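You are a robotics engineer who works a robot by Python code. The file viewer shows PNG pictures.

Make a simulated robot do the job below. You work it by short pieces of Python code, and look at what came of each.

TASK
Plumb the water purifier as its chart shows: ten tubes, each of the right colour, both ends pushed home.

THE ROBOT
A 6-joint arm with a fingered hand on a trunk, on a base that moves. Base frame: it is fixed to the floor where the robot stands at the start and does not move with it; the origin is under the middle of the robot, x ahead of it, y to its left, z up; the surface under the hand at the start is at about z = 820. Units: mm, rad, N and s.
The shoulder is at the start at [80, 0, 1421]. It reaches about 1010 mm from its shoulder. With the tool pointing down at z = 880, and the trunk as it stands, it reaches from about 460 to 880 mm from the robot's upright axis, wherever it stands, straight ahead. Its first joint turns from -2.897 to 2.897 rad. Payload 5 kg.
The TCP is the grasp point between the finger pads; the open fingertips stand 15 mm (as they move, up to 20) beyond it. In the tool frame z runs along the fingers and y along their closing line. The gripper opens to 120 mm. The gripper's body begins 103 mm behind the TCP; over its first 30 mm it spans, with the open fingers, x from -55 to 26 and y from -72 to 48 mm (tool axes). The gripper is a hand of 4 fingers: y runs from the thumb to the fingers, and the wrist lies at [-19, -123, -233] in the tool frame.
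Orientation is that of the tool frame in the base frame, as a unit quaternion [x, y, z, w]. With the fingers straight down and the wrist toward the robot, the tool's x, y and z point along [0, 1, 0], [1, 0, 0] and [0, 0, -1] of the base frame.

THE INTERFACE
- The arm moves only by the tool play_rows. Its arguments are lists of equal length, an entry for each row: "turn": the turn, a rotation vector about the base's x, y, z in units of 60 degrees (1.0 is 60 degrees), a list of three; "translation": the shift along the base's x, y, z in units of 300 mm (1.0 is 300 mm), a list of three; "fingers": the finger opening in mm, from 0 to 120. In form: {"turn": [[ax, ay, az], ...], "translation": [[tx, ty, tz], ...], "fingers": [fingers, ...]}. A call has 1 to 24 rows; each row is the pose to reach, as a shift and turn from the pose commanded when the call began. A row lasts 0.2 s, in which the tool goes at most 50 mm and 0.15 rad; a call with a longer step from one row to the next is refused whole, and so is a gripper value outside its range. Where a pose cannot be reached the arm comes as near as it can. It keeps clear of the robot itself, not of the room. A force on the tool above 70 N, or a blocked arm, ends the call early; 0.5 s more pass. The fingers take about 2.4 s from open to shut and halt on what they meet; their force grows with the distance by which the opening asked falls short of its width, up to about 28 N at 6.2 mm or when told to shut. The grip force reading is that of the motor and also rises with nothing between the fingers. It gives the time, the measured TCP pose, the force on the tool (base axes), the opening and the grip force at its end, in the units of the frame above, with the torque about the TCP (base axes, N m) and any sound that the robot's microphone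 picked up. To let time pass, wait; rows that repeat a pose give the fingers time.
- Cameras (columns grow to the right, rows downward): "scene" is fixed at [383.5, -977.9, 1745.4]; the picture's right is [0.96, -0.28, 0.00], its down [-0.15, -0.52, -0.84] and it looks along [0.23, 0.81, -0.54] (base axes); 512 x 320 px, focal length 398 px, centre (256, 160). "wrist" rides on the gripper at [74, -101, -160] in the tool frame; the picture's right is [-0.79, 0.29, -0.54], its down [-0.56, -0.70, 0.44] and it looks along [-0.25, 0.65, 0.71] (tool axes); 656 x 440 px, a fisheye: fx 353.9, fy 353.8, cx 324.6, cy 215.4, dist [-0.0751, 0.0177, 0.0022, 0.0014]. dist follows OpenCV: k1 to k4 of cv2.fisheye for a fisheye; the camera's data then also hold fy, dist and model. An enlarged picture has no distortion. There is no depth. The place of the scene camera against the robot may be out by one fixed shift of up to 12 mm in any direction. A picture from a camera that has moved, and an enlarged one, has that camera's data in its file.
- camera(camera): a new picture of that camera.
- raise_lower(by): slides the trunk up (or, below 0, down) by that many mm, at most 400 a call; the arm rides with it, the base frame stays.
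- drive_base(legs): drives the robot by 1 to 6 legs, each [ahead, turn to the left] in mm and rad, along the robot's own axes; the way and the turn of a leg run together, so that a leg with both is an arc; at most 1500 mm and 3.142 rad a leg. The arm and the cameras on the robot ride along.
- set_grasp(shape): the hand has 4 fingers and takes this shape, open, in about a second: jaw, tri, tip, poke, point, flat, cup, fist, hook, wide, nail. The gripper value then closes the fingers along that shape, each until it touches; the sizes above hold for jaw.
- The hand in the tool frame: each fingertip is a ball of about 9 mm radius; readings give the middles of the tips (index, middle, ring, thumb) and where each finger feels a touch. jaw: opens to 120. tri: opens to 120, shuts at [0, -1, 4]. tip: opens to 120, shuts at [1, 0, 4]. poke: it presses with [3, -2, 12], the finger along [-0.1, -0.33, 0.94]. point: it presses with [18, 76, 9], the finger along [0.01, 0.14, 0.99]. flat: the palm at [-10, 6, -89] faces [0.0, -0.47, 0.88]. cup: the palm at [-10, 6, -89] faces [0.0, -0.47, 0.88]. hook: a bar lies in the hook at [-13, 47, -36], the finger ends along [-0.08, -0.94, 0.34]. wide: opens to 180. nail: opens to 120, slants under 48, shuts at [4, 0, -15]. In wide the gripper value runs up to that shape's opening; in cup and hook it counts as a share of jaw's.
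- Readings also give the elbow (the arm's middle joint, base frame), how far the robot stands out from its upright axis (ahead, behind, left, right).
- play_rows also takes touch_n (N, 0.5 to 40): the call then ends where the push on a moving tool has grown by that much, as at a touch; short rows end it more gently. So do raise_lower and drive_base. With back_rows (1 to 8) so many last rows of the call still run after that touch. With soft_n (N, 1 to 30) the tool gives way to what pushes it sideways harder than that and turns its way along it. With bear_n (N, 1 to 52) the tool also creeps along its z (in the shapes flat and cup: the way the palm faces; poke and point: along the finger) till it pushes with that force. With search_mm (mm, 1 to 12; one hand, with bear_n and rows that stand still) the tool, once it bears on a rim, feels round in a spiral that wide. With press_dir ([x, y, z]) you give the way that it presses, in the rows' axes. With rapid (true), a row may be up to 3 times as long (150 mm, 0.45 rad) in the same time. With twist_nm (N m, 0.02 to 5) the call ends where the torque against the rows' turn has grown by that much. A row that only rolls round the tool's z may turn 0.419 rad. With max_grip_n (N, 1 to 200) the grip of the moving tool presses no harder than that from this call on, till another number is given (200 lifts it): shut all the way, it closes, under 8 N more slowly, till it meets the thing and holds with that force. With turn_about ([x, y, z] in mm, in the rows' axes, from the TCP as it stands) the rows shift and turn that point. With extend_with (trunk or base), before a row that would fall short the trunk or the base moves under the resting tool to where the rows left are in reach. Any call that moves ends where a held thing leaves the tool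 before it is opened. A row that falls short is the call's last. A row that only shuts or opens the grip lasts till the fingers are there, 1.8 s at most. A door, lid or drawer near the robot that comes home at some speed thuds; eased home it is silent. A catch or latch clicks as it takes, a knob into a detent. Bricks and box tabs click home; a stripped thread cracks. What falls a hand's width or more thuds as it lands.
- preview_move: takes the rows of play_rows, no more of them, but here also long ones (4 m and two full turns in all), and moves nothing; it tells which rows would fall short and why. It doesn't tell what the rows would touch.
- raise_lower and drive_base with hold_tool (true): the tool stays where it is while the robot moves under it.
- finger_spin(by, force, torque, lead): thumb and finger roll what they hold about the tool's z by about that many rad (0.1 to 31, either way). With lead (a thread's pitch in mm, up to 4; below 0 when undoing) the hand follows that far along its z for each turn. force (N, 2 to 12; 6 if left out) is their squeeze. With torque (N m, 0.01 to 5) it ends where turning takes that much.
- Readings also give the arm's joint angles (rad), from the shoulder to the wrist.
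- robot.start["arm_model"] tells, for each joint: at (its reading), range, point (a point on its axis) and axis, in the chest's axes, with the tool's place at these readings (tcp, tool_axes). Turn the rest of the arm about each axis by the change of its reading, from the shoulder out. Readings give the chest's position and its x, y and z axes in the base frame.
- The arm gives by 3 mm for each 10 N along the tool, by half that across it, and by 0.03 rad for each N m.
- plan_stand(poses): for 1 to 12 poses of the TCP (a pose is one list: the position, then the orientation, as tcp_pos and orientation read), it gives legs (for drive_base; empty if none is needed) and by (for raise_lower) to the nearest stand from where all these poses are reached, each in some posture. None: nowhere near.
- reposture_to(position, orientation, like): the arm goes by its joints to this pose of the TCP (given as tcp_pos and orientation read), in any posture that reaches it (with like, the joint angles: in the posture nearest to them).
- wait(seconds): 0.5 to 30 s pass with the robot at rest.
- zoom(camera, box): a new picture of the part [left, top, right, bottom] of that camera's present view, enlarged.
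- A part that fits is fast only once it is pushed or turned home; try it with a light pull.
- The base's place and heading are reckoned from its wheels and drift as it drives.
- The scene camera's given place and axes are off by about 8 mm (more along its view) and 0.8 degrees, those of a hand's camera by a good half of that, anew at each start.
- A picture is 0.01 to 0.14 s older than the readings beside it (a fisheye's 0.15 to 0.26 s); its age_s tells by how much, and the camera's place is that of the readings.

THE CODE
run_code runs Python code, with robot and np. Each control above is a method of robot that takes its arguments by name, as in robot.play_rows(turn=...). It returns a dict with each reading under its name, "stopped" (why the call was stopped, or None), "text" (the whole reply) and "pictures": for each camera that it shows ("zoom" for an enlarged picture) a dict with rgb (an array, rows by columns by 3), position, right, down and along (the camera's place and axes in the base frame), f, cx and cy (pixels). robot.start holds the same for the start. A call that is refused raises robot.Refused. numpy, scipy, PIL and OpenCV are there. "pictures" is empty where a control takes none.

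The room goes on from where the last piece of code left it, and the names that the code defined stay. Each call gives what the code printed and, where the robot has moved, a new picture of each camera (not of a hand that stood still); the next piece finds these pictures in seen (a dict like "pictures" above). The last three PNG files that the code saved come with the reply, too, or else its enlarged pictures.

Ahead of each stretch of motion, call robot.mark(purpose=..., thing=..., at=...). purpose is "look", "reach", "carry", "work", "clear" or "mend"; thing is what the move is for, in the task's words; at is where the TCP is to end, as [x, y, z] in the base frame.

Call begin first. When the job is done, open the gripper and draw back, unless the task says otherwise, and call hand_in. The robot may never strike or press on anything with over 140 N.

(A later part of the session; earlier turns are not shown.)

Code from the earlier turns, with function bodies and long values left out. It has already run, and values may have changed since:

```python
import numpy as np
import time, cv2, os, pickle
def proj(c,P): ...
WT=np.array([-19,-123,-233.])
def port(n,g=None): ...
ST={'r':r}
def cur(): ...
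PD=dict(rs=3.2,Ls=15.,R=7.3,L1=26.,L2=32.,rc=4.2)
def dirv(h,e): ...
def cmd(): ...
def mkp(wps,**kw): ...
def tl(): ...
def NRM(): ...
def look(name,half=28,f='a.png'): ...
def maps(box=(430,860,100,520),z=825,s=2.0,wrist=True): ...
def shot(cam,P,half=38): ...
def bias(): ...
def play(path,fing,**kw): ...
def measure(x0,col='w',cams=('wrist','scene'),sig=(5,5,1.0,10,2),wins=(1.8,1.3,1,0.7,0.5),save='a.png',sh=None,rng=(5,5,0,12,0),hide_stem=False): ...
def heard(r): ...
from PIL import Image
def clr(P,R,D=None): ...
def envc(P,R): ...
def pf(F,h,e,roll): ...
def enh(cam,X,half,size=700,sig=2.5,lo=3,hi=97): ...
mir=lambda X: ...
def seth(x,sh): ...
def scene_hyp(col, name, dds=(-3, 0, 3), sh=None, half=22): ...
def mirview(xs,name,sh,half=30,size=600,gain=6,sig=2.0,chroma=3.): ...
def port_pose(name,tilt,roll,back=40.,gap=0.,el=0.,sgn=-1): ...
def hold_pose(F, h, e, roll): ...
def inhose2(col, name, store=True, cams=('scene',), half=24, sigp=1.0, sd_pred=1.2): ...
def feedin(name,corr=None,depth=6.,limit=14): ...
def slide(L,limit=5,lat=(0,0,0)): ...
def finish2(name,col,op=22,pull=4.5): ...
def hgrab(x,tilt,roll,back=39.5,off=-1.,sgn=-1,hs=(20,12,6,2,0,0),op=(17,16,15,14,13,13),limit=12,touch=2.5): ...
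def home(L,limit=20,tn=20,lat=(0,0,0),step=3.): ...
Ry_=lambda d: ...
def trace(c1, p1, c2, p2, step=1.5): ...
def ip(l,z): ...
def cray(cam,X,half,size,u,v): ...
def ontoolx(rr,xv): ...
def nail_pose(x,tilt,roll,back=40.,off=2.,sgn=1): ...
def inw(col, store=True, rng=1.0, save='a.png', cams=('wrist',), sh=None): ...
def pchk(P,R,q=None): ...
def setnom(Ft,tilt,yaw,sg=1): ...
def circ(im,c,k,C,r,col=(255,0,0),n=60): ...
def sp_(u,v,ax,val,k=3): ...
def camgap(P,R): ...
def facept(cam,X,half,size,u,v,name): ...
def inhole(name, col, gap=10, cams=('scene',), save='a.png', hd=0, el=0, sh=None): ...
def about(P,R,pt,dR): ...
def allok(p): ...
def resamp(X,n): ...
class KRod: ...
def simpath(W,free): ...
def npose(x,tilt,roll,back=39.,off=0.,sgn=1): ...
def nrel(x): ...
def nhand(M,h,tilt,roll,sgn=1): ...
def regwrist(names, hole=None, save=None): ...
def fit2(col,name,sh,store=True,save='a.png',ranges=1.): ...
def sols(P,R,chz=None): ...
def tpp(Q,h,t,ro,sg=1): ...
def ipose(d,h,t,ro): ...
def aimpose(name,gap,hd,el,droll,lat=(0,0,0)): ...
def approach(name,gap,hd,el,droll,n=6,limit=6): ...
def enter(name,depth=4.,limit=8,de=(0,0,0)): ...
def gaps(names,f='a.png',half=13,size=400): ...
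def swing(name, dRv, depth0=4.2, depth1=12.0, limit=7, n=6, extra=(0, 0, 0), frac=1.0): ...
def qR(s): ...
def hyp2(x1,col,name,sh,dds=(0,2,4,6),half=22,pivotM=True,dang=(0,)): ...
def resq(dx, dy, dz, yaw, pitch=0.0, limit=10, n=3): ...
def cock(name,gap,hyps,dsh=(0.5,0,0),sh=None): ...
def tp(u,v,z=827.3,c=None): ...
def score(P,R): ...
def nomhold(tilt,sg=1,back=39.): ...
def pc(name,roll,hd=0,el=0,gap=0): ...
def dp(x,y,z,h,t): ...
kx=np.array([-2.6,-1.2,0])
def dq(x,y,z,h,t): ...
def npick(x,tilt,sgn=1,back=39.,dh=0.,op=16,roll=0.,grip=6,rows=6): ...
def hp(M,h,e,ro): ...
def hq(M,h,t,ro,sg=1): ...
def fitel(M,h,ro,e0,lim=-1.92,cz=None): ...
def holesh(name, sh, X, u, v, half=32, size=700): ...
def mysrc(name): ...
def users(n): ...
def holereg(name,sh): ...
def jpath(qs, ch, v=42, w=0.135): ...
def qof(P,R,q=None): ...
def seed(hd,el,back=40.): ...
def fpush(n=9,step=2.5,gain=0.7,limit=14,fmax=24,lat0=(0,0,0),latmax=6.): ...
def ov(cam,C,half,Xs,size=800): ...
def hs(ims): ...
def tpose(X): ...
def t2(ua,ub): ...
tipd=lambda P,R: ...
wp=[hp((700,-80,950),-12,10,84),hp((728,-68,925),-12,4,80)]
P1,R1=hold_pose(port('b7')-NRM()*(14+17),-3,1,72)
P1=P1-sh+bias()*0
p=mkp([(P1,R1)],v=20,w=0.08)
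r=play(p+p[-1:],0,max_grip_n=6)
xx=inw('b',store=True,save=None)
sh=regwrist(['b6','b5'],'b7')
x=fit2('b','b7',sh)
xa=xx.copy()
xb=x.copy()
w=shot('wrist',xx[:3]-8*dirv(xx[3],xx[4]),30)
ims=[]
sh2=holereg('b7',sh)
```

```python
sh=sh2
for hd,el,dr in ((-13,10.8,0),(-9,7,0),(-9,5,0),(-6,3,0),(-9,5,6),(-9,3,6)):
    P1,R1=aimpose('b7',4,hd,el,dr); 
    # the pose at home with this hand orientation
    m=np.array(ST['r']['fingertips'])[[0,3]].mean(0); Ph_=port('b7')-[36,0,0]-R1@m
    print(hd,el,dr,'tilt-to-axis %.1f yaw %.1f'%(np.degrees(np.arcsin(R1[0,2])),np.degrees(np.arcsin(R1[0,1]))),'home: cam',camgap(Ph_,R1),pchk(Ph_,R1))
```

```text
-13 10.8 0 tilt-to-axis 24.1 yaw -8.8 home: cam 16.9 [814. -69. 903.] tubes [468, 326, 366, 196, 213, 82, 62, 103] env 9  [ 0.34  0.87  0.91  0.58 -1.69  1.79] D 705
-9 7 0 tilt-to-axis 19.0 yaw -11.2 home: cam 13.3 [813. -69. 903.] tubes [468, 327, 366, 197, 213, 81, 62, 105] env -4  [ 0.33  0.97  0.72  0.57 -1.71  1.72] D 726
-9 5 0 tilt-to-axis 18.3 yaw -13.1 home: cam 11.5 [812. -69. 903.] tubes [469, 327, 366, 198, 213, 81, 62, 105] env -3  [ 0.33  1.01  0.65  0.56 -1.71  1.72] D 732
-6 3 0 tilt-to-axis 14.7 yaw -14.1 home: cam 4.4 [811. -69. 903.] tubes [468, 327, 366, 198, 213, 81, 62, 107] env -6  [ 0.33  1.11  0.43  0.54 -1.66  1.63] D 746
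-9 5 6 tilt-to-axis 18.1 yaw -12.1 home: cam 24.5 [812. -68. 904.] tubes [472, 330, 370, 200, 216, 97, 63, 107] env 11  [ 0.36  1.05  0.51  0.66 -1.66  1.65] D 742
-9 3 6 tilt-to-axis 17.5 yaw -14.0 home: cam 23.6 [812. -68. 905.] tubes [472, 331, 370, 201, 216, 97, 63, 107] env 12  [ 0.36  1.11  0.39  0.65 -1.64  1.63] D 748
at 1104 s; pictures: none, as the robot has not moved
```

```python
robot.mark(purpose='work',thing='blue tube end into LAMP OUT',at=[812,-69,903])
seth(xb+np.r_[sh2-np.array([1.85,-2.07,1.39]),0,0],sh2)
approach('b7',4.5,-11,8,4)
sh=regwrist(['b6','b5'],None); sh=holereg('b7',sh); x=fit2('b','b7',sh)
```

```text
path ok True cam 35.9 tubes [466, 320, 361, 190, 208, 94, 56, 91]
   idx [5.5, 8.1, -14.1] thb [2.8, -12.7, -15.9] touch None None gap 0.0 grip 2.9
None [-0.3, 0.5, -0.8] []
   b6 (0.99, 80) [ 1.55 -0.6  -0.19] [-0.46 -0.7 ]
   b5 (0.96, 81) [ 1.47 -0.12  0.26] [ 0.46 -0.14]
  hole [ 144   46   78  235 8206] corr [0.32 0.18 0.24]
fit [829.25 -77.84 907.81  -9.17   7.95] [(0.99, 102), (0, 0)] sd [0.18 1.07 1.1  1.42 1.42] sh [ 1.72 -1.63  1.08] tip-port [-5.31  2.72 -0.41] tilt 10.2 yaw -15.0
at 1106 s; pictures: scene, wrist, b.png, a.png
```

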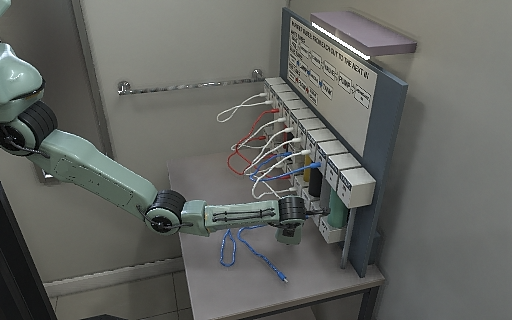

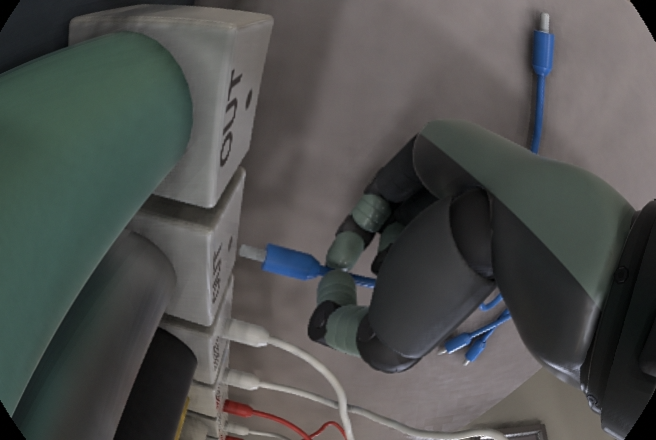

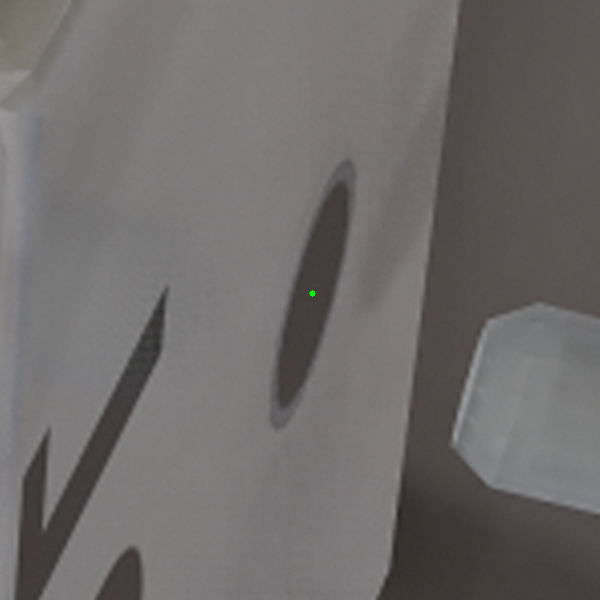

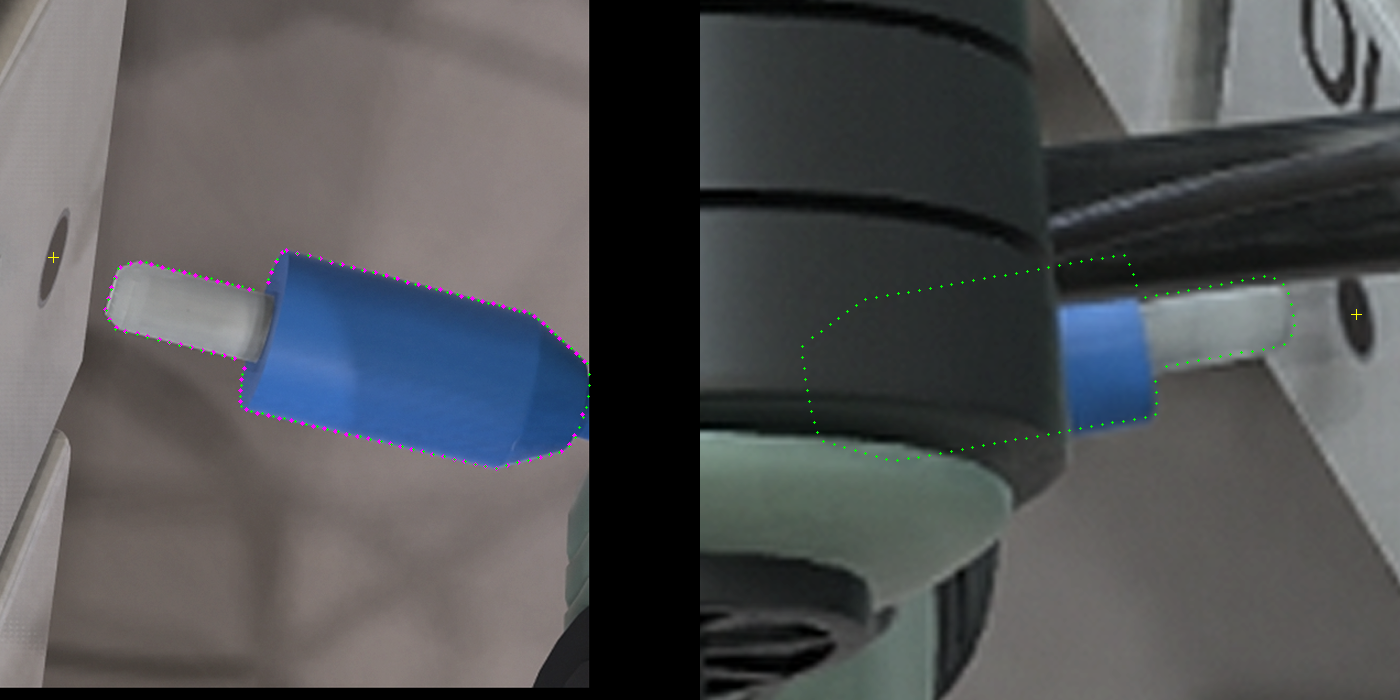

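```python
enter('b7',4.2,limit=7)
sh=regwrist(['b6','b5'],None); x=inhole('b7','b',gap=10,cams=('wrist',),hd=-9,el=7,sh=sh); look('b7',28,'b.png')
```

```text
idx [5.5, 8.1, -14.1] thb [2.4, -11.3, -15.5] touch None None gap 0.0 grip 6.9
None [-4.7, 1.2, -1.5] []
   b6 (0.97, 79) [ 3.37 -1.46 -1.26] [-0.35 -0.34]
   b5 (0.96, 81) [ 3.43 -0.73 -0.81] [0.45 0.36]
in hole [834.66 -80.47 907.28 -10.25  10.97] [(0.99, 75)] sd [0.21 0.38 0.4  1.19 1.16] gap 13.4
at 1107 s; pictures: scene, wrist, a.png, b.png
```

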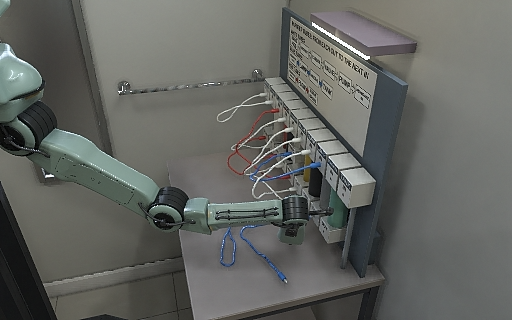

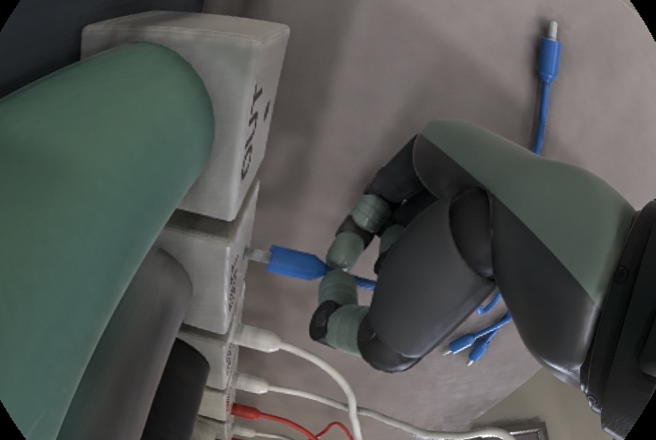

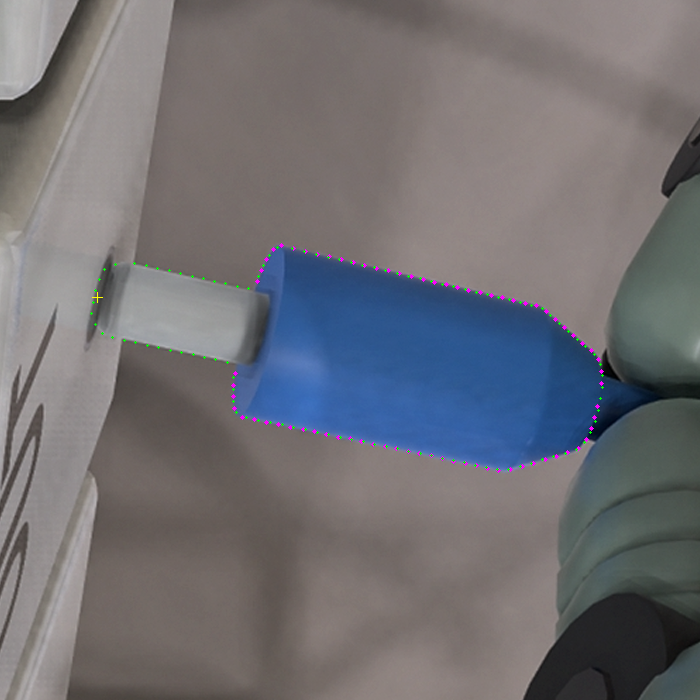

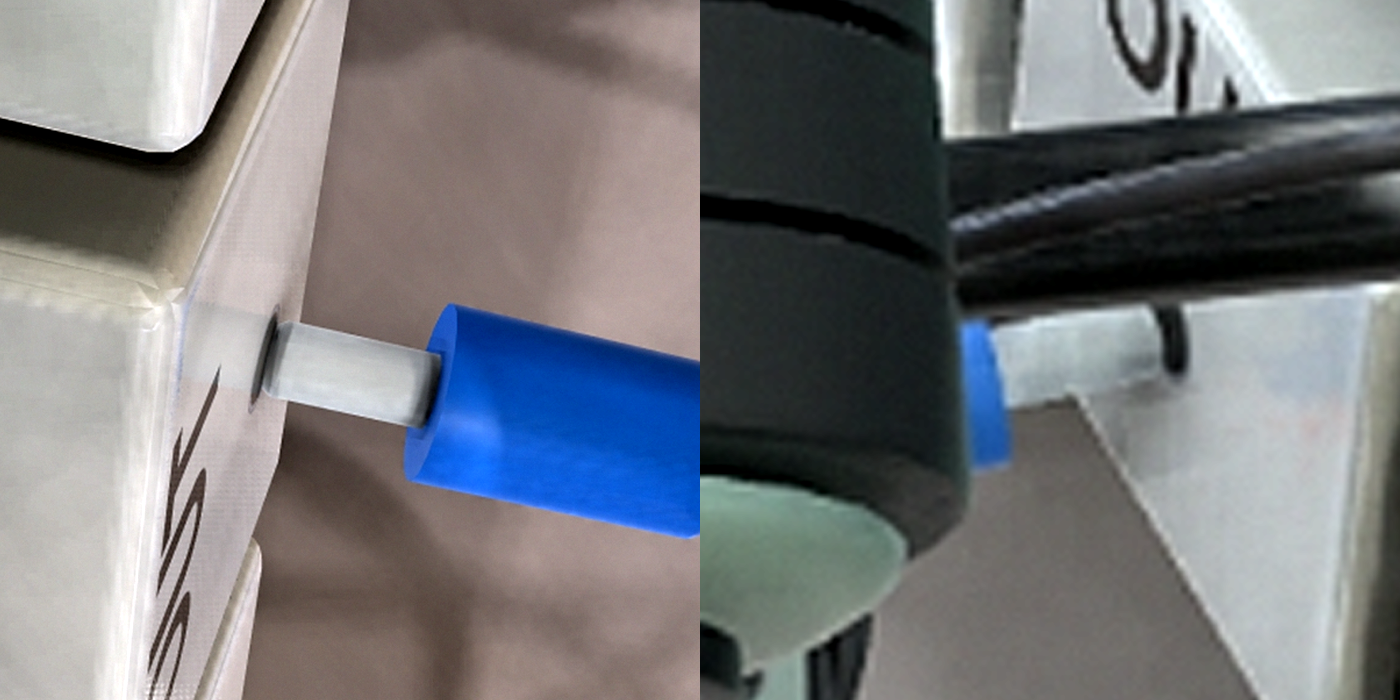

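```python
P0,R0=cmd(); d=np.array([0,-1.8,1.8])
r=play([(P0+[-2.5,0,0],R0),(P0+[-4.2,0,0]+d*0.7,R0),(P0+[-3.5,0,0]+d,R0),(P0+[-1.8,0,0]+d,R0),(P0+[0,0,0]+d*1.2,R0),(P0+[0.5,0,0]+d*1.3,R0),(P0+[0.5,0,0]+d*1.3,R0)],0,max_grip_n=7); tl(); print(r['wrist_force'],heard(r))
sh=regwrist(['b6','b5'],None); x=inhole('b7','b',gap=11,cams=('wrist',),hd=-9,el=7,sh=sh); look('b7',28,'b.png')
```

```text
idx [6.0, 8.2, -14.4] thb [2.4, -11.3, -15.5] touch None None gap 0.0 grip 7.4
[-5.4, 0.6, -1.2] []
   b6 (0.99, 79) [ 2.83 -0.93 -0.75] [-0.26 -0.5 ]
   b5 (0.99, 81) [ 2.72 -0.36 -0.19] [0.44 0.28]
in hole [834.43 -81.11 908.1   -7.69   7.26] [(1.0, 76)] sd [0.21 0.43 0.44 1.43 1.45] gap 13.6
at 1109 s; pictures: scene, wrist, a.png, b.png
```

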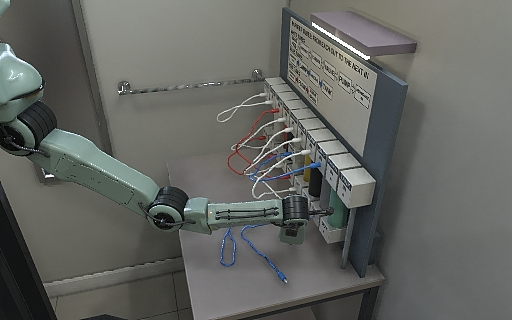

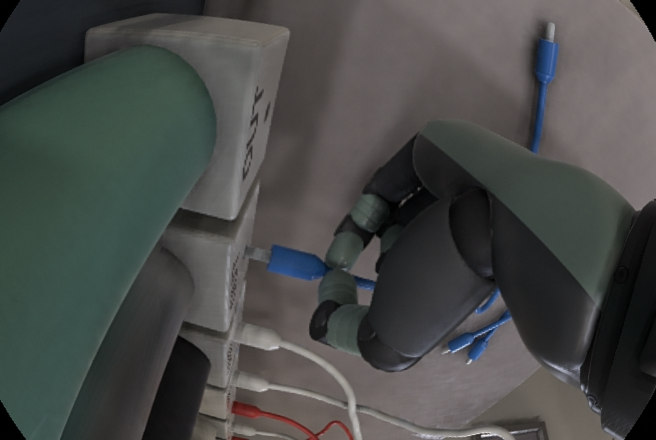

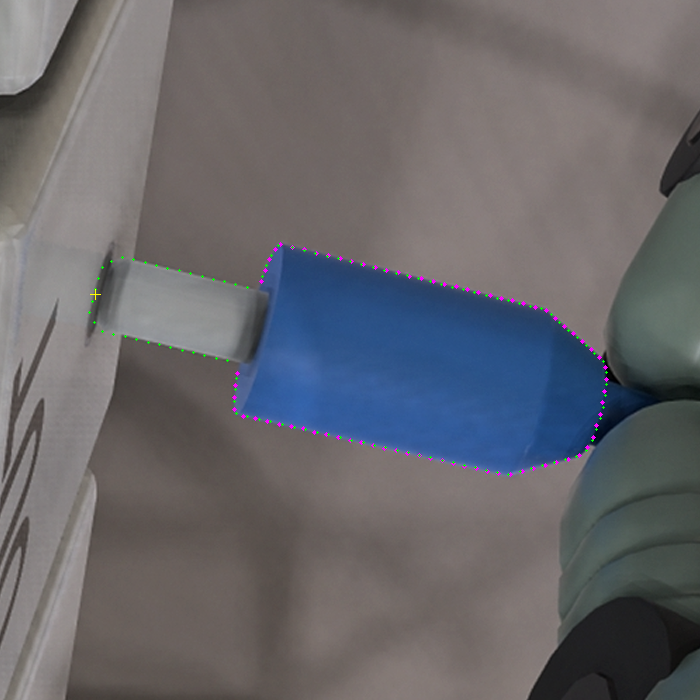

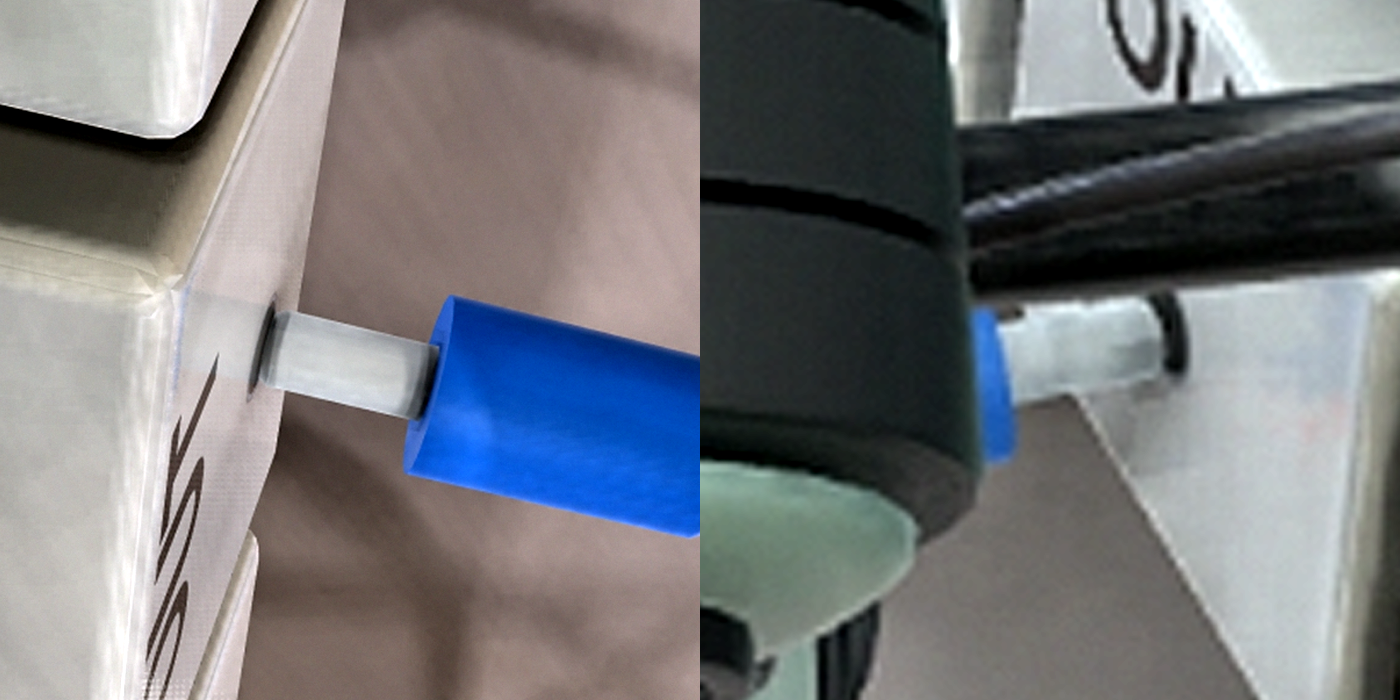

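```python
P0,R0=cmd()
r=play([(P0+[-3,0,0],R0),(P0+[-6.2,0,0],R0),(P0+[-6.2,0,0],R0)],0,max_grip_n=7); tl(); print(r['wrist_force'],heard(r))
sh=regwrist(['b6','b5'],None); print(sh); sh=holereg('b7',sh); x=fit2('b','b7',sh); look('b7',22,'c.png')
```

```text
idx [6.0, 8.2, -14.4] thb [2.7, -13.0, -15.3] touch None None gap 0.0 grip 3.4
[0.5, -0.9, -0.7] []
   b6 (1.0, 79) [ 3.25 -0.75 -0.27] [-0.17 -0.3 ]
   b5 (0.96, 81) [ 3.54 -0.21  0.28] [0.6 0.4]
[ 3.29 -2.14  0.92]
  hole [ 129    3   95  280 8745] corr [-0.08  0.72  0.67]
fit [833.88 -81.74 908.2   -9.35   4.22] [(0.98, 96), (0, 0)] sd [0.2  1.1  1.16 1.56 1.62] sh [ 3.21 -1.42  1.59] tip-port [-0.59 -1.24 -0.92] tilt 10.8 yaw -11.2
at 1110 s; pictures: scene, wrist, b.png, a.png, c.png
```

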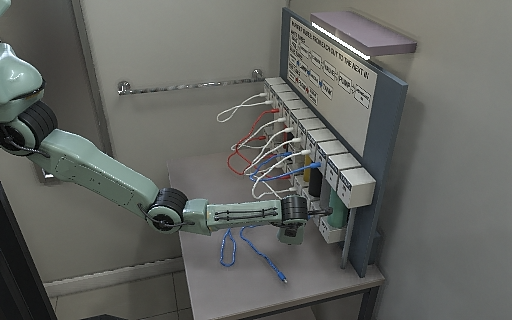

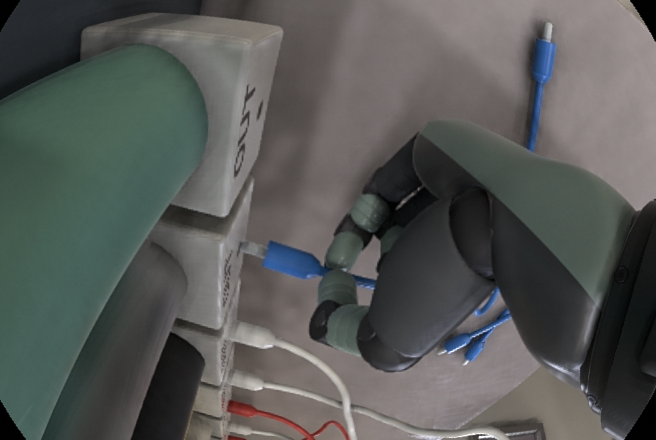

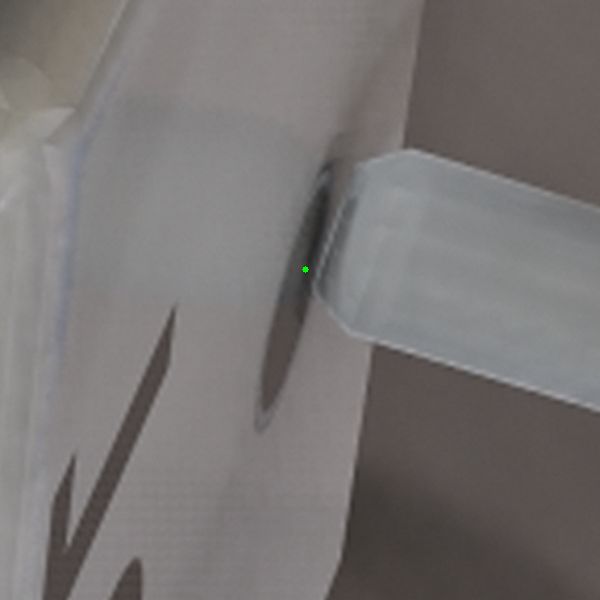

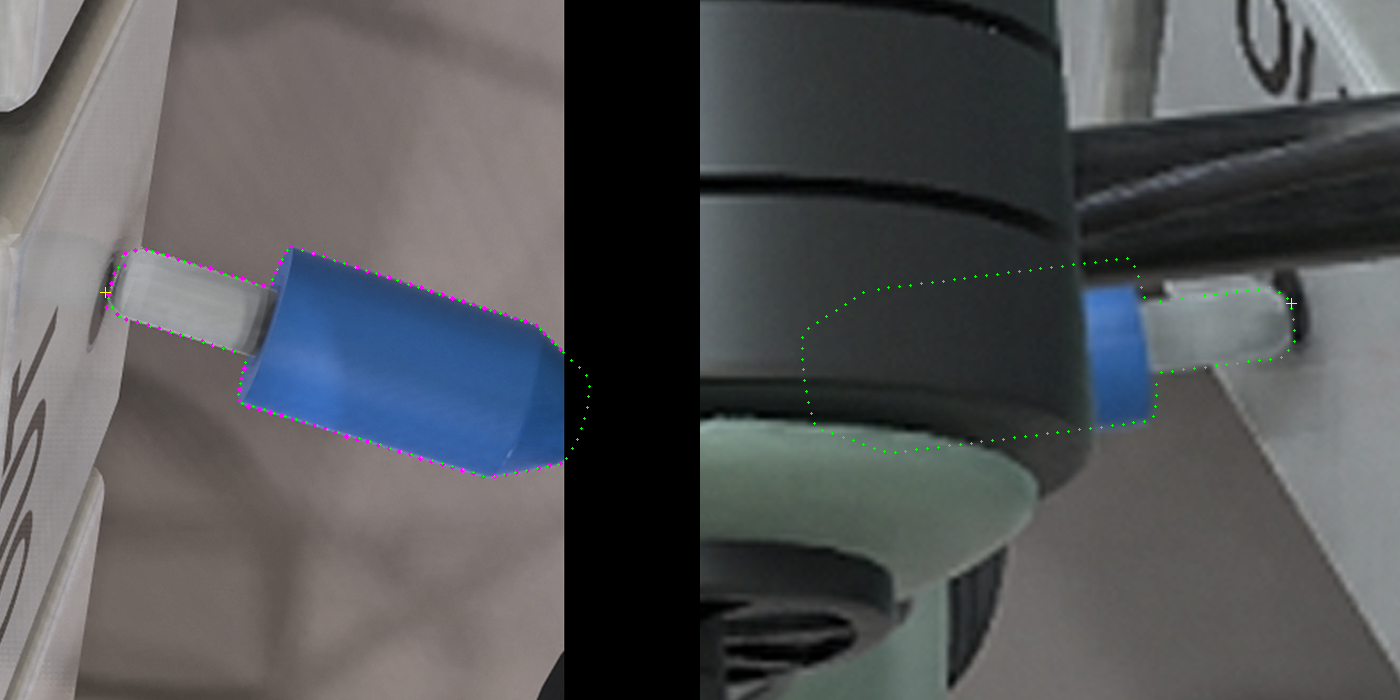

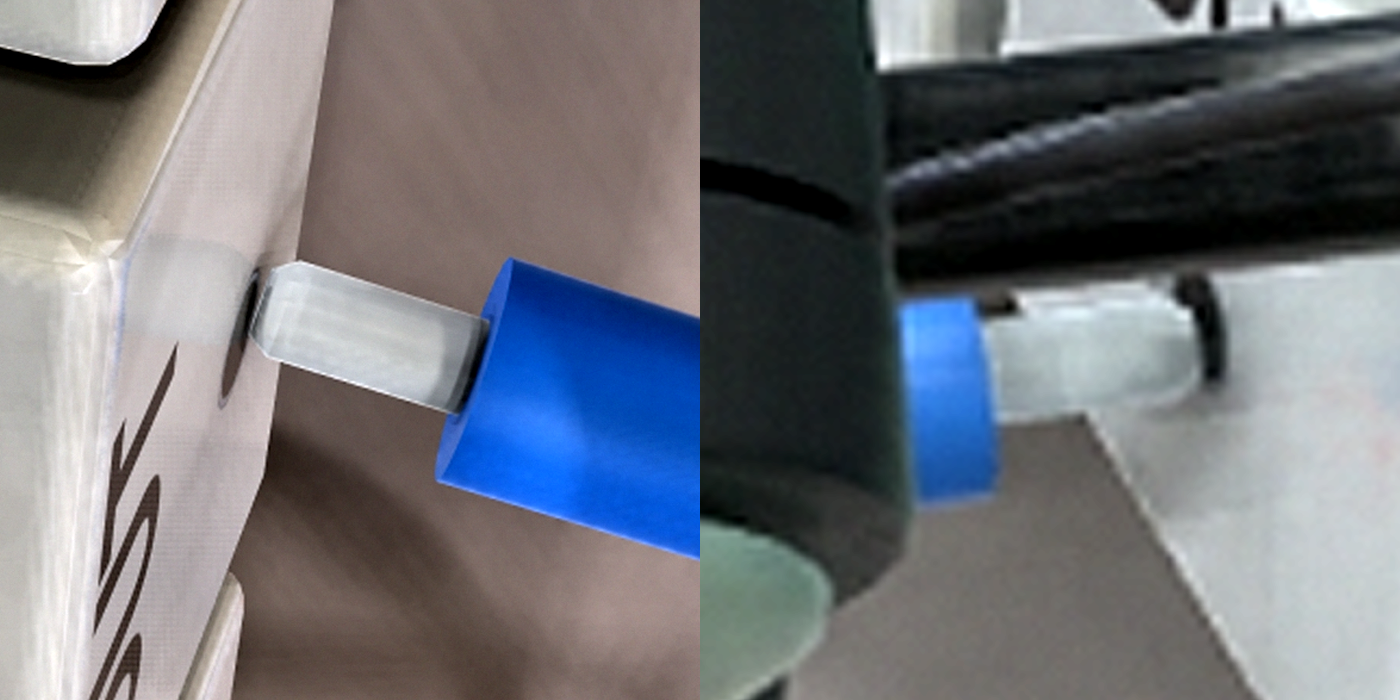

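```python
P0,R0=cmd(); d=np.array([0,0.1,3.1])
r=play([(P0+[-0.8,0,0]+d*0.8,R0),(P0+[-0.6,0,0]+d,R0),(P0+[0.8,0,0]+d,R0),(P0+[2.6,-0.2,0.1]+d,R0),(P0+[4.4,-0.4,0.2]+d,R0),(P0+[4.4,-0.4,0.2]+d,R0)],0,max_grip_n=7); tl(); print(r['wrist_force'],heard(r))
sh=regwrist(['b6','b5'],None); x=inhole('b7','b',gap=11,cams=('wrist',),hd=-8,el=5,sh=sh); look('b7',22,'b.png')
```

```text
idx [6.0, 8.2, -14.4] thb [2.7, -13.0, -15.3] touch None None gap 0.0 grip 3.3
[-1.6, -0.1, -0.4] []
   b6 (0.99, 80) [2.28 0.05 0.65] [-0.18 -0.46]
   b5 (0.94, 80) [2.46 0.39 1.2 ] [0.58 0.31]
in hole [837.07 -81.01 909.96  -8.74   1.38] [(0.95, 76)] sd [0.28 0.5  0.49 2.02 2.14] gap 11.0
at 1111 s; pictures: scene, wrist, a.png, b.png
```

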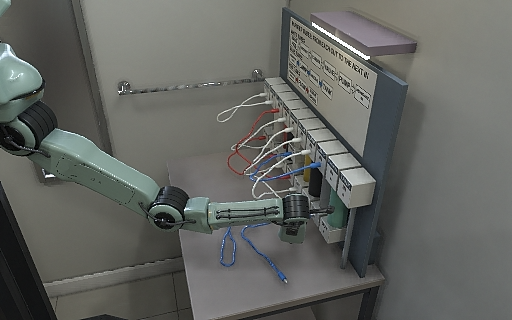

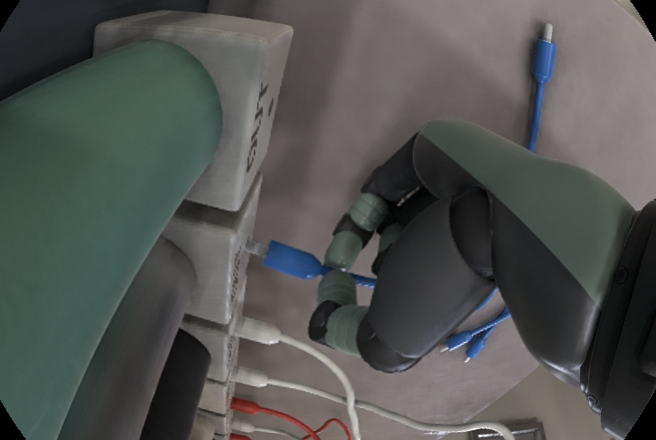

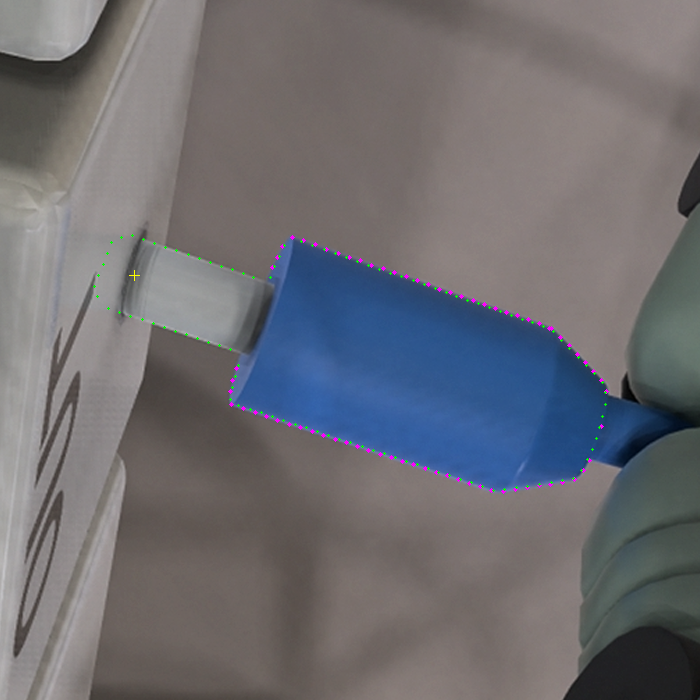

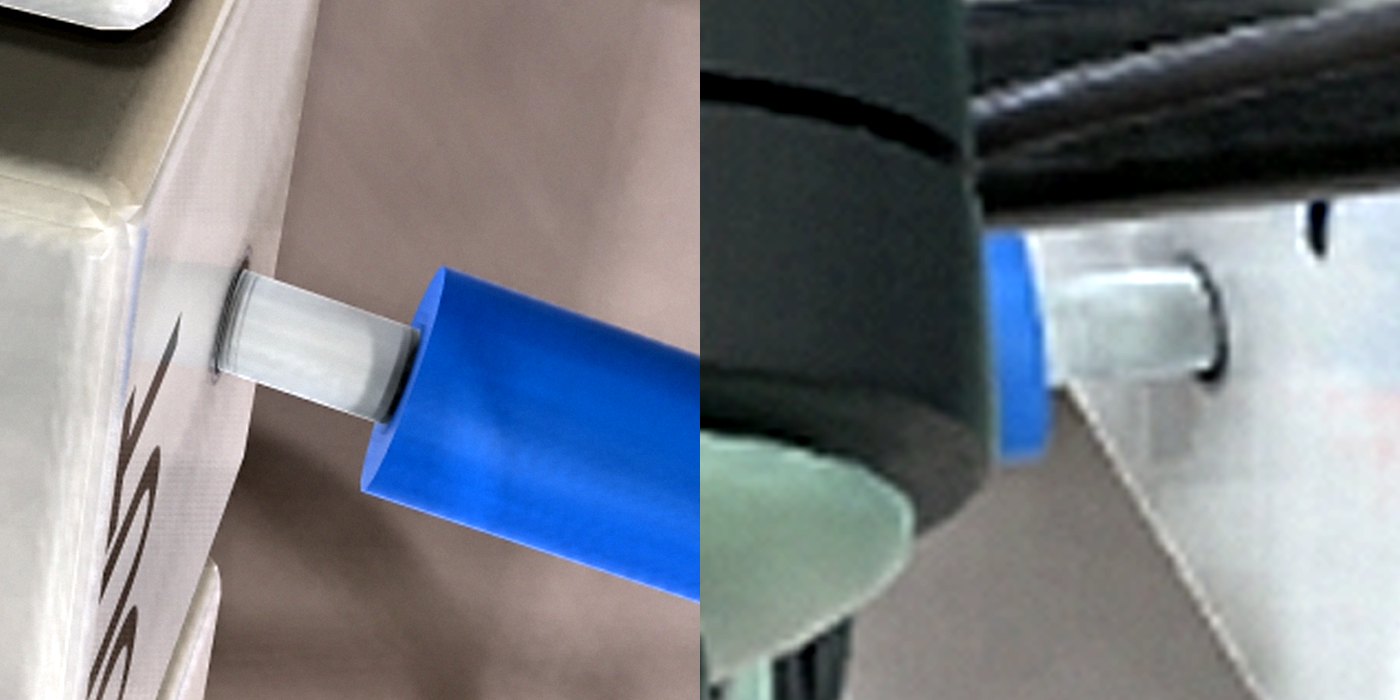

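```python
seth(x,sh)
swing('b7',[0,0,0],2.8,8.0,n=6,frac=0.72)
sh=regwrist(['b6','b5'],None); x=inhole('b7','b',gap=7,cams=('wrist',),hd=-2,el=0,sh=sh)
P,R=cur(); t=np.array(ST['r']['fingertips']); print('pinch-port',P+sh+R@t[[0,3]].mean(0)-port('b7'))
```

```text
ok True cam [29.1, 28.6, 28.0, 27.4, 27.0, 27.0] shift [ 0.   -5.96  0.94] 4.551405499939302
   idx [5.4, 6.9, -13.6] thb [2.4, -10.9, -16.3] touch None None gap 0.0 grip 7.3
None [-4.9, 0.3, -0.9] []
   b6 (0.99, 79) [ 3.32 -0.66 -0.25] [-0.29 -0.38]
   b5 (0.94, 80) [ 3.42 -0.18  0.21] [0.31 0.5 ]
in hole [838.79 -82.61 909.88  -1.1    1.33] [(0.97, 77)] sd [0.17 0.38 0.39 1.53 1.57] gap 9.3
pinch-port [-48.96  -2.06  -0.88]
at 1113 s; pictures: scene, wrist, a.png
```

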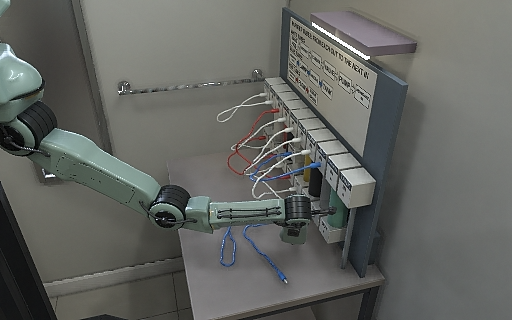

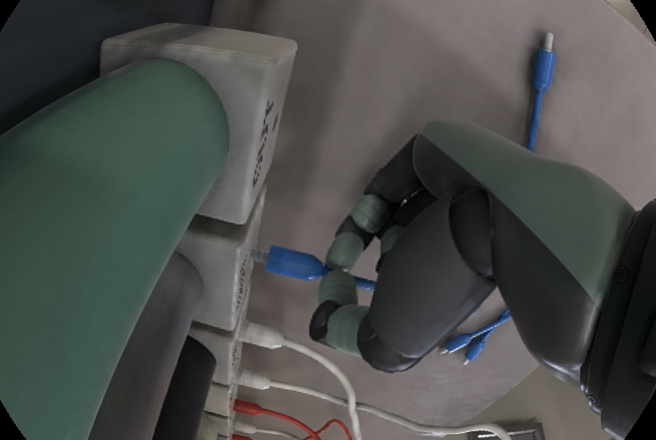

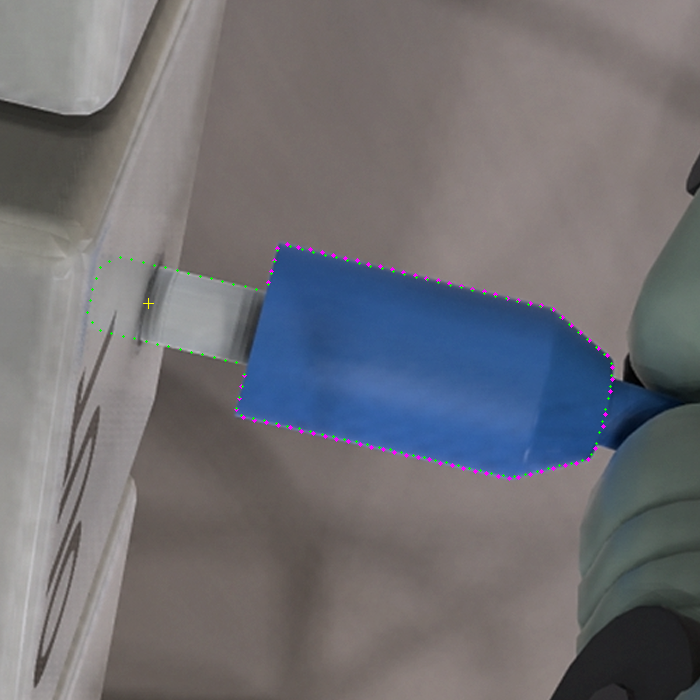

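```python
s=fpush(n=10,lat0=(0,0.5,0.3),gain=0.5); print(s); tl()
sh=regwrist(['b6','b5'],None); x=inhole('b7','b',gap=1.5,cams=('wrist',),hd=0,el=0,sh=sh)
```

```text
0 [3.6 0.2 0.7] [-5.   0.9 -0.5] tips 18.9 [] 
  1 [ 4.9  0.3 -1.4] [-9.9  0.4 -0.6] tips 19.0 [] 
  2 [ 6.6 -0.7 -1.8] [-9.6  0.9 -0.7] tips 19.0 [] 
  3 [ 8.2  0.6 -0.9] [-10.1   0.   -0.4] tips 19.0 ['heard: snap'] 
  4 [10.4  0.7 -1.1] [-14.7   0.2   0.2] tips 19.0 [] 
True
   idx [9.3, 5.4, -15.1] thb [3.7, -12.7, -16.0] touch [14.0, -0.7, -6.3] [12.0, -8.5, -10.7] gap 0.0 grip 13.6
   b6 (0.9, 79) [ 1.61 -0.4  -0.56] [-0.16 -0.53]
   b5 (1.0, 80) [ 1.43  0.28 -0.06] [0.87 0.17]
in hole [847.37 -82.83 910.03  -1.07   2.31] [(1.0, 77)] sd [0.07 0.28 0.28 0.91 0.93] gap 0.7
at 1115 s; pictures: scene, wrist, a.png
```

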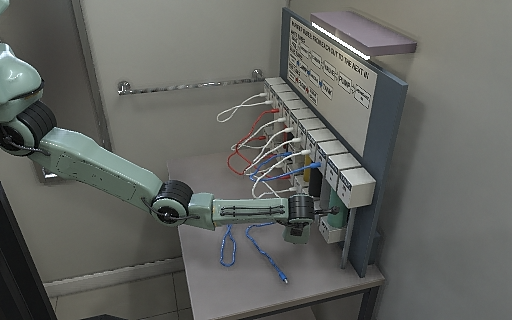

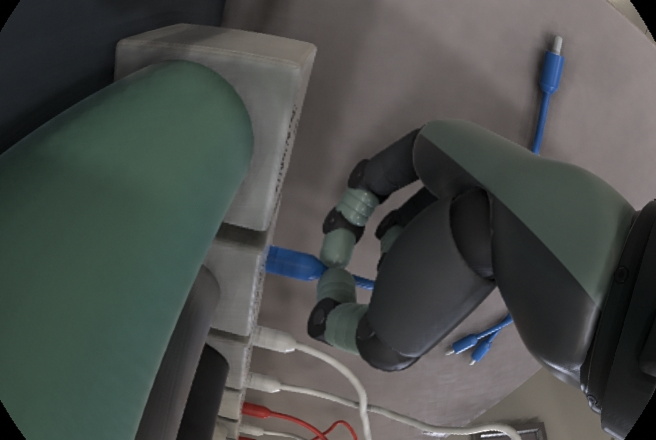

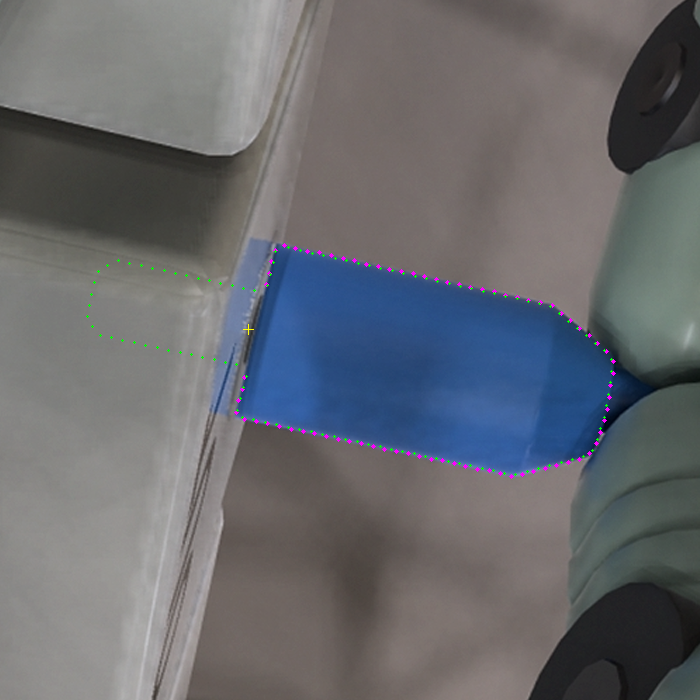

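```python
r=finish2('b7','b',op=22,pull=6.5)
gaps(['b7','b6','b5','b4'],'b.png')
maps((480,860,-330,130),825,1.8,wrist=False)
```

```text
pull [6.9, -1.37, 0.6] [-4.   0.1  0.7]
   idx [3.7, 20.9, -14.7] thb [3.9, -21.1, -17.2] touch None None gap 23.0 grip 0.1
 F [0.4, -0.2, 0.2]
at 1118 s; pictures: scene, wrist, b.png, map.png
```

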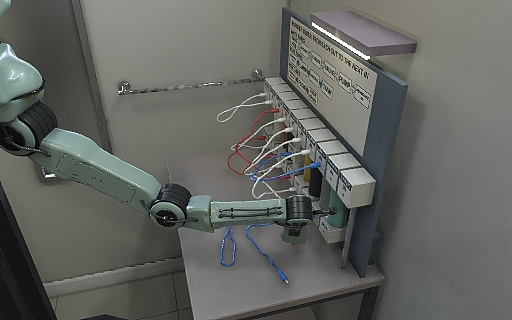

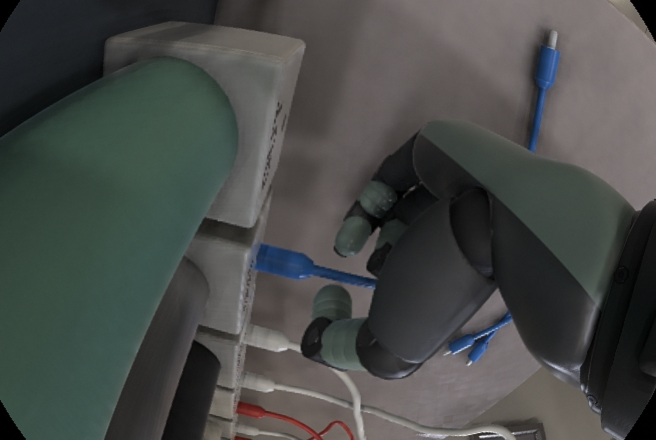

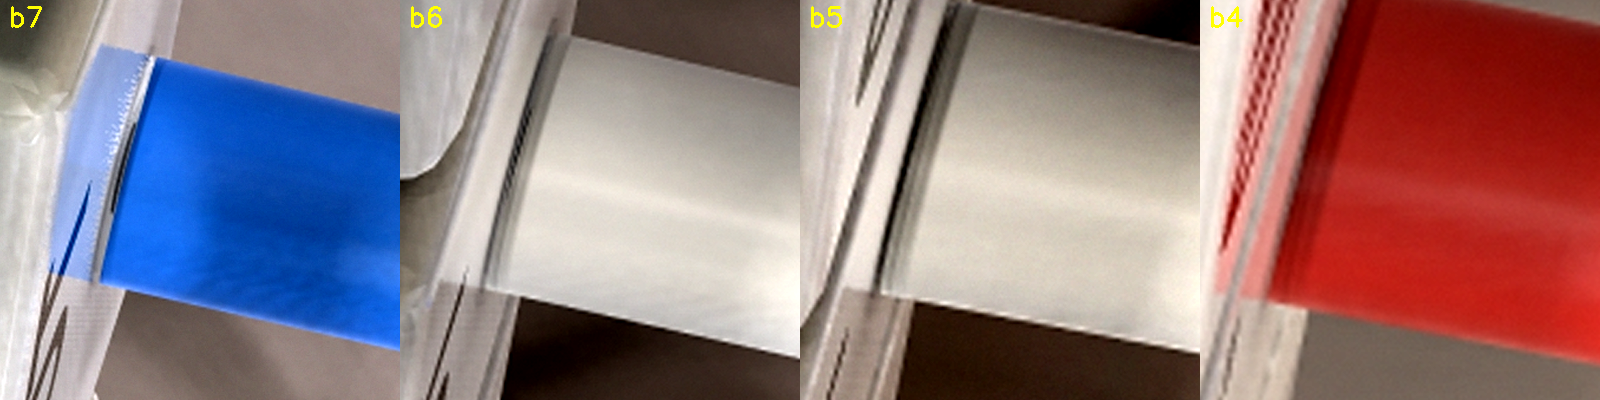

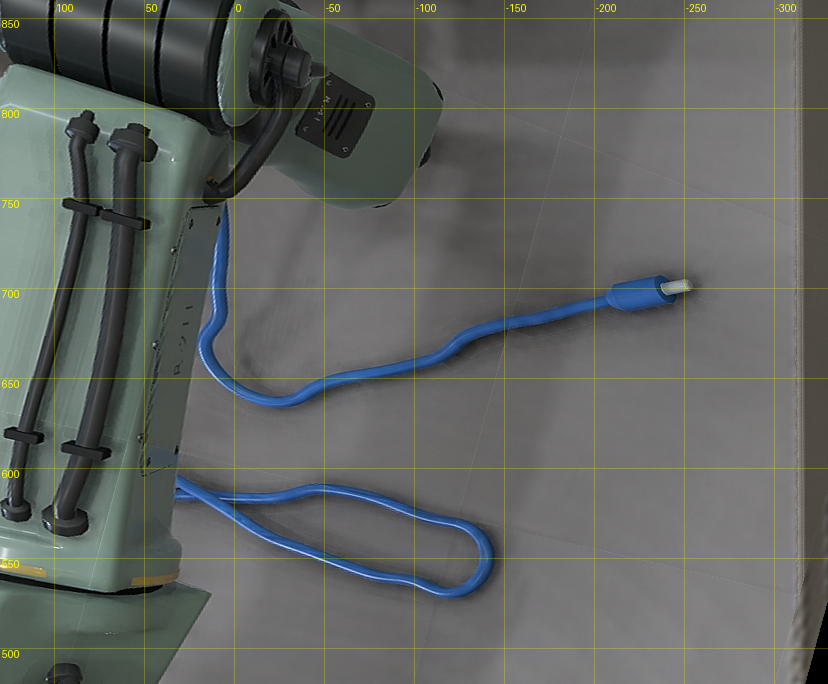

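```python
xf=measure(np.array([699,-238,827.3,-80,0.]),'b',cams=('scene',),save='a.png'); xw=measure(xf+np.r_[kx,0,0],'b',cams=('wrist',),save='b.png')
x=xf.copy(); x[:3]+=kx; x[4]=0
for sg,t,dh in ((-1,48,0),(-1,40,0),(-1,30,0),(1,20,25),(1,30,25)):
    xx=x.copy(); xx[:3]-=41*dirv(x[3],0); xx[3]+=dh; P,R,_=npose(xx,t,0,0,0,sg); print(sg,t,dh,clr(P,R)[5:],envc(P,R),(P+R@WT).round(),[sols(P,R,cz) for cz in (1297,1400)])
for sg,t in ((-1,40),(-1,48)):
  for ro in (-45,-20,0,20,45,70,90):
    nomhold(t,sg); P,R=hold_pose(port('t8'),0,0,ro); print(sg,t,ro,'env',envc(P,R),clr(P,R)[5:],(P+R@WT).round(),[sols(P,R,cz)[:2] for cz in (1297,1430)])
```

```text
plug [ 698.78 -241.28  827.37  -78.73   -0.56] [(0.96, 96)] sd [0.32 0.78 0.96 0.25 0.45]
plug [ 697.37 -240.31  827.03  -79.56   -0.53] [(0.96, 134)] sd [0.38 0.07 0.6  0.53 0.8 ]
-1 48 0 [106, 124, 60] -1 [540. -77. 993.] [[[0.17, 0.24, 1.69, -0.42, -1.0, -0.61, 84]], [[0.17, 0.21, 1.42, -0.53, -0.74, -0.43, 118]]]
-1 40 0 [107, 133, 68] -1 [ 545. -101. 1013.] [[[0.21, 0.27, 1.7, -0.26, -1.1, -0.64, 94]], [[0.21, 0.24, 1.45, -0.32, -0.82, -0.54, 138]]]
-1 30 0 [117, 144, 86] 0 [ 552. -135. 1032.] [[[0.28, 0.32, 1.69, -0.09, -1.21, -0.66, 102]], [[0.28, 0.28, 1.45, -0.1, -0.92, -0.63, 152]]]
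1 20 25 [-17, 57, -10] 2 [ 728.  -53. 1030.] [[[0.08, 0.75, 0.94, -0.7, -1.95, 2.37, 72]], [[0.08, 0.87, 0.41, -0.64, -1.62, 2.63, 72]]]
1 30 25 [-7, 34, -18] -4 [ 708.  -26. 1010.] [[[0.04, 0.68, 1.02, -0.81, -1.89, 2.46, 92]], [[0.04, 0.76, 0.57, -0.76, -1.62, 2.73, 92]]]
-1 40 -45 env 9 [8, 194, 59] [ 682. -114. 1326.] [[[0.19, 0.97, 1.44, 0.09, -1.88, -2.17, 173]], [[0.19, 0.77, 1.41, 0.09, -1.64, -2.2, 173]]]
-1 40 -20 env 9 [15, 211, 89] [ 682. -210. 1326.] [[[0.33, 1.02, 1.33, 0.55, -1.86, -1.96, 173]], [[0.33, 0.83, 1.29, 0.53, -1.66, -2.08, 173]]]
-1 40 0 env 9 [29, 222, 98] [ 682. -280. 1295.] [[[0.43, 1.03, 1.19, 0.89, -1.77, -1.85, 153]], [[0.43, 0.87, 1.11, 0.87, -1.62, -2.04, 153]]]
-1 40 20 env 9 [41, 233, 114] [ 682. -337. 1243.] [[[0.51, 1.03, 1.01, 1.2, -1.68, -1.81, 136]], [[0.51, 0.92, 0.84, 1.19, -1.57, -2.07, 136]]]
-1 40 45 env 9 [55, 237, 127] [ 682. -376. 1156.] [[[0.56, 1.03, 0.76, 1.57, -1.59, -1.83, 139]], []]
-1 40 70 env 9 [64, 225, 139] [ 682. -375. 1060.] [[[0.56, 1.06, 0.4, 1.94, -1.58, -1.91, 141]], []]
-1 40 90 env 9 [67, 212, 143] [ 682. -345.  989.] [[], []]
-1 48 -45 env 16 [7, 193, 60] [ 658. -128. 1313.] [[[0.22, 0.91, 1.54, 0.18, -1.83, -2.25, 183]], [[0.22, 0.7, 1.49, 0.17, -1.58, -2.3, 183]]]
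-1 48 -20 env 16 [15, 209, 87] [ 658. -216. 1307.] [[[0.36, 0.94, 1.43, 0.62, -1.79, -2.03, 180]], [[0.36, 0.76, 1.37, 0.6, -1.59, -2.17, 180]]]
-1 48 0 env 16 [29, 221, 98] [ 658. -280. 1276.] [[[0.45, 0.95, 1.31, 0.94, -1.7, -1.91, 163]], [[0.45, 0.79, 1.21, 0.93, -1.54, -2.11, 163]]]
-1 48 20 env 16 [41, 232, 112] [ 658. -330. 1225.] [[[0.52, 0.94, 1.16, 1.24, -1.59, -1.85, 150]], [[0.52, 0.82, 0.99, 1.24, -1.5, -2.12, 150]]]
-1 48 45 env 16 [54, 237, 125] [ 658. -362. 1142.] [[[0.56, 0.91, 0.96, 1.59, -1.48, -1.83, 154]], [[0.56, 0.92, 0.56, 1.63, -1.5, -2.22, 154]]]
-1 48 70 env 16 [63, 224, 138] [ 658. -357. 1053.] [[[0.55, 0.87, 0.78, 1.96, -1.41, -1.83, 155]], []]
-1 48 90 env 16 [67, 211, 142] [ 658. -326.  989.] [[[0.51, 0.83, 0.68, 2.25, -1.35, -1.82, 116]], []]
at 1118 s; pictures: a.png, b.png
```

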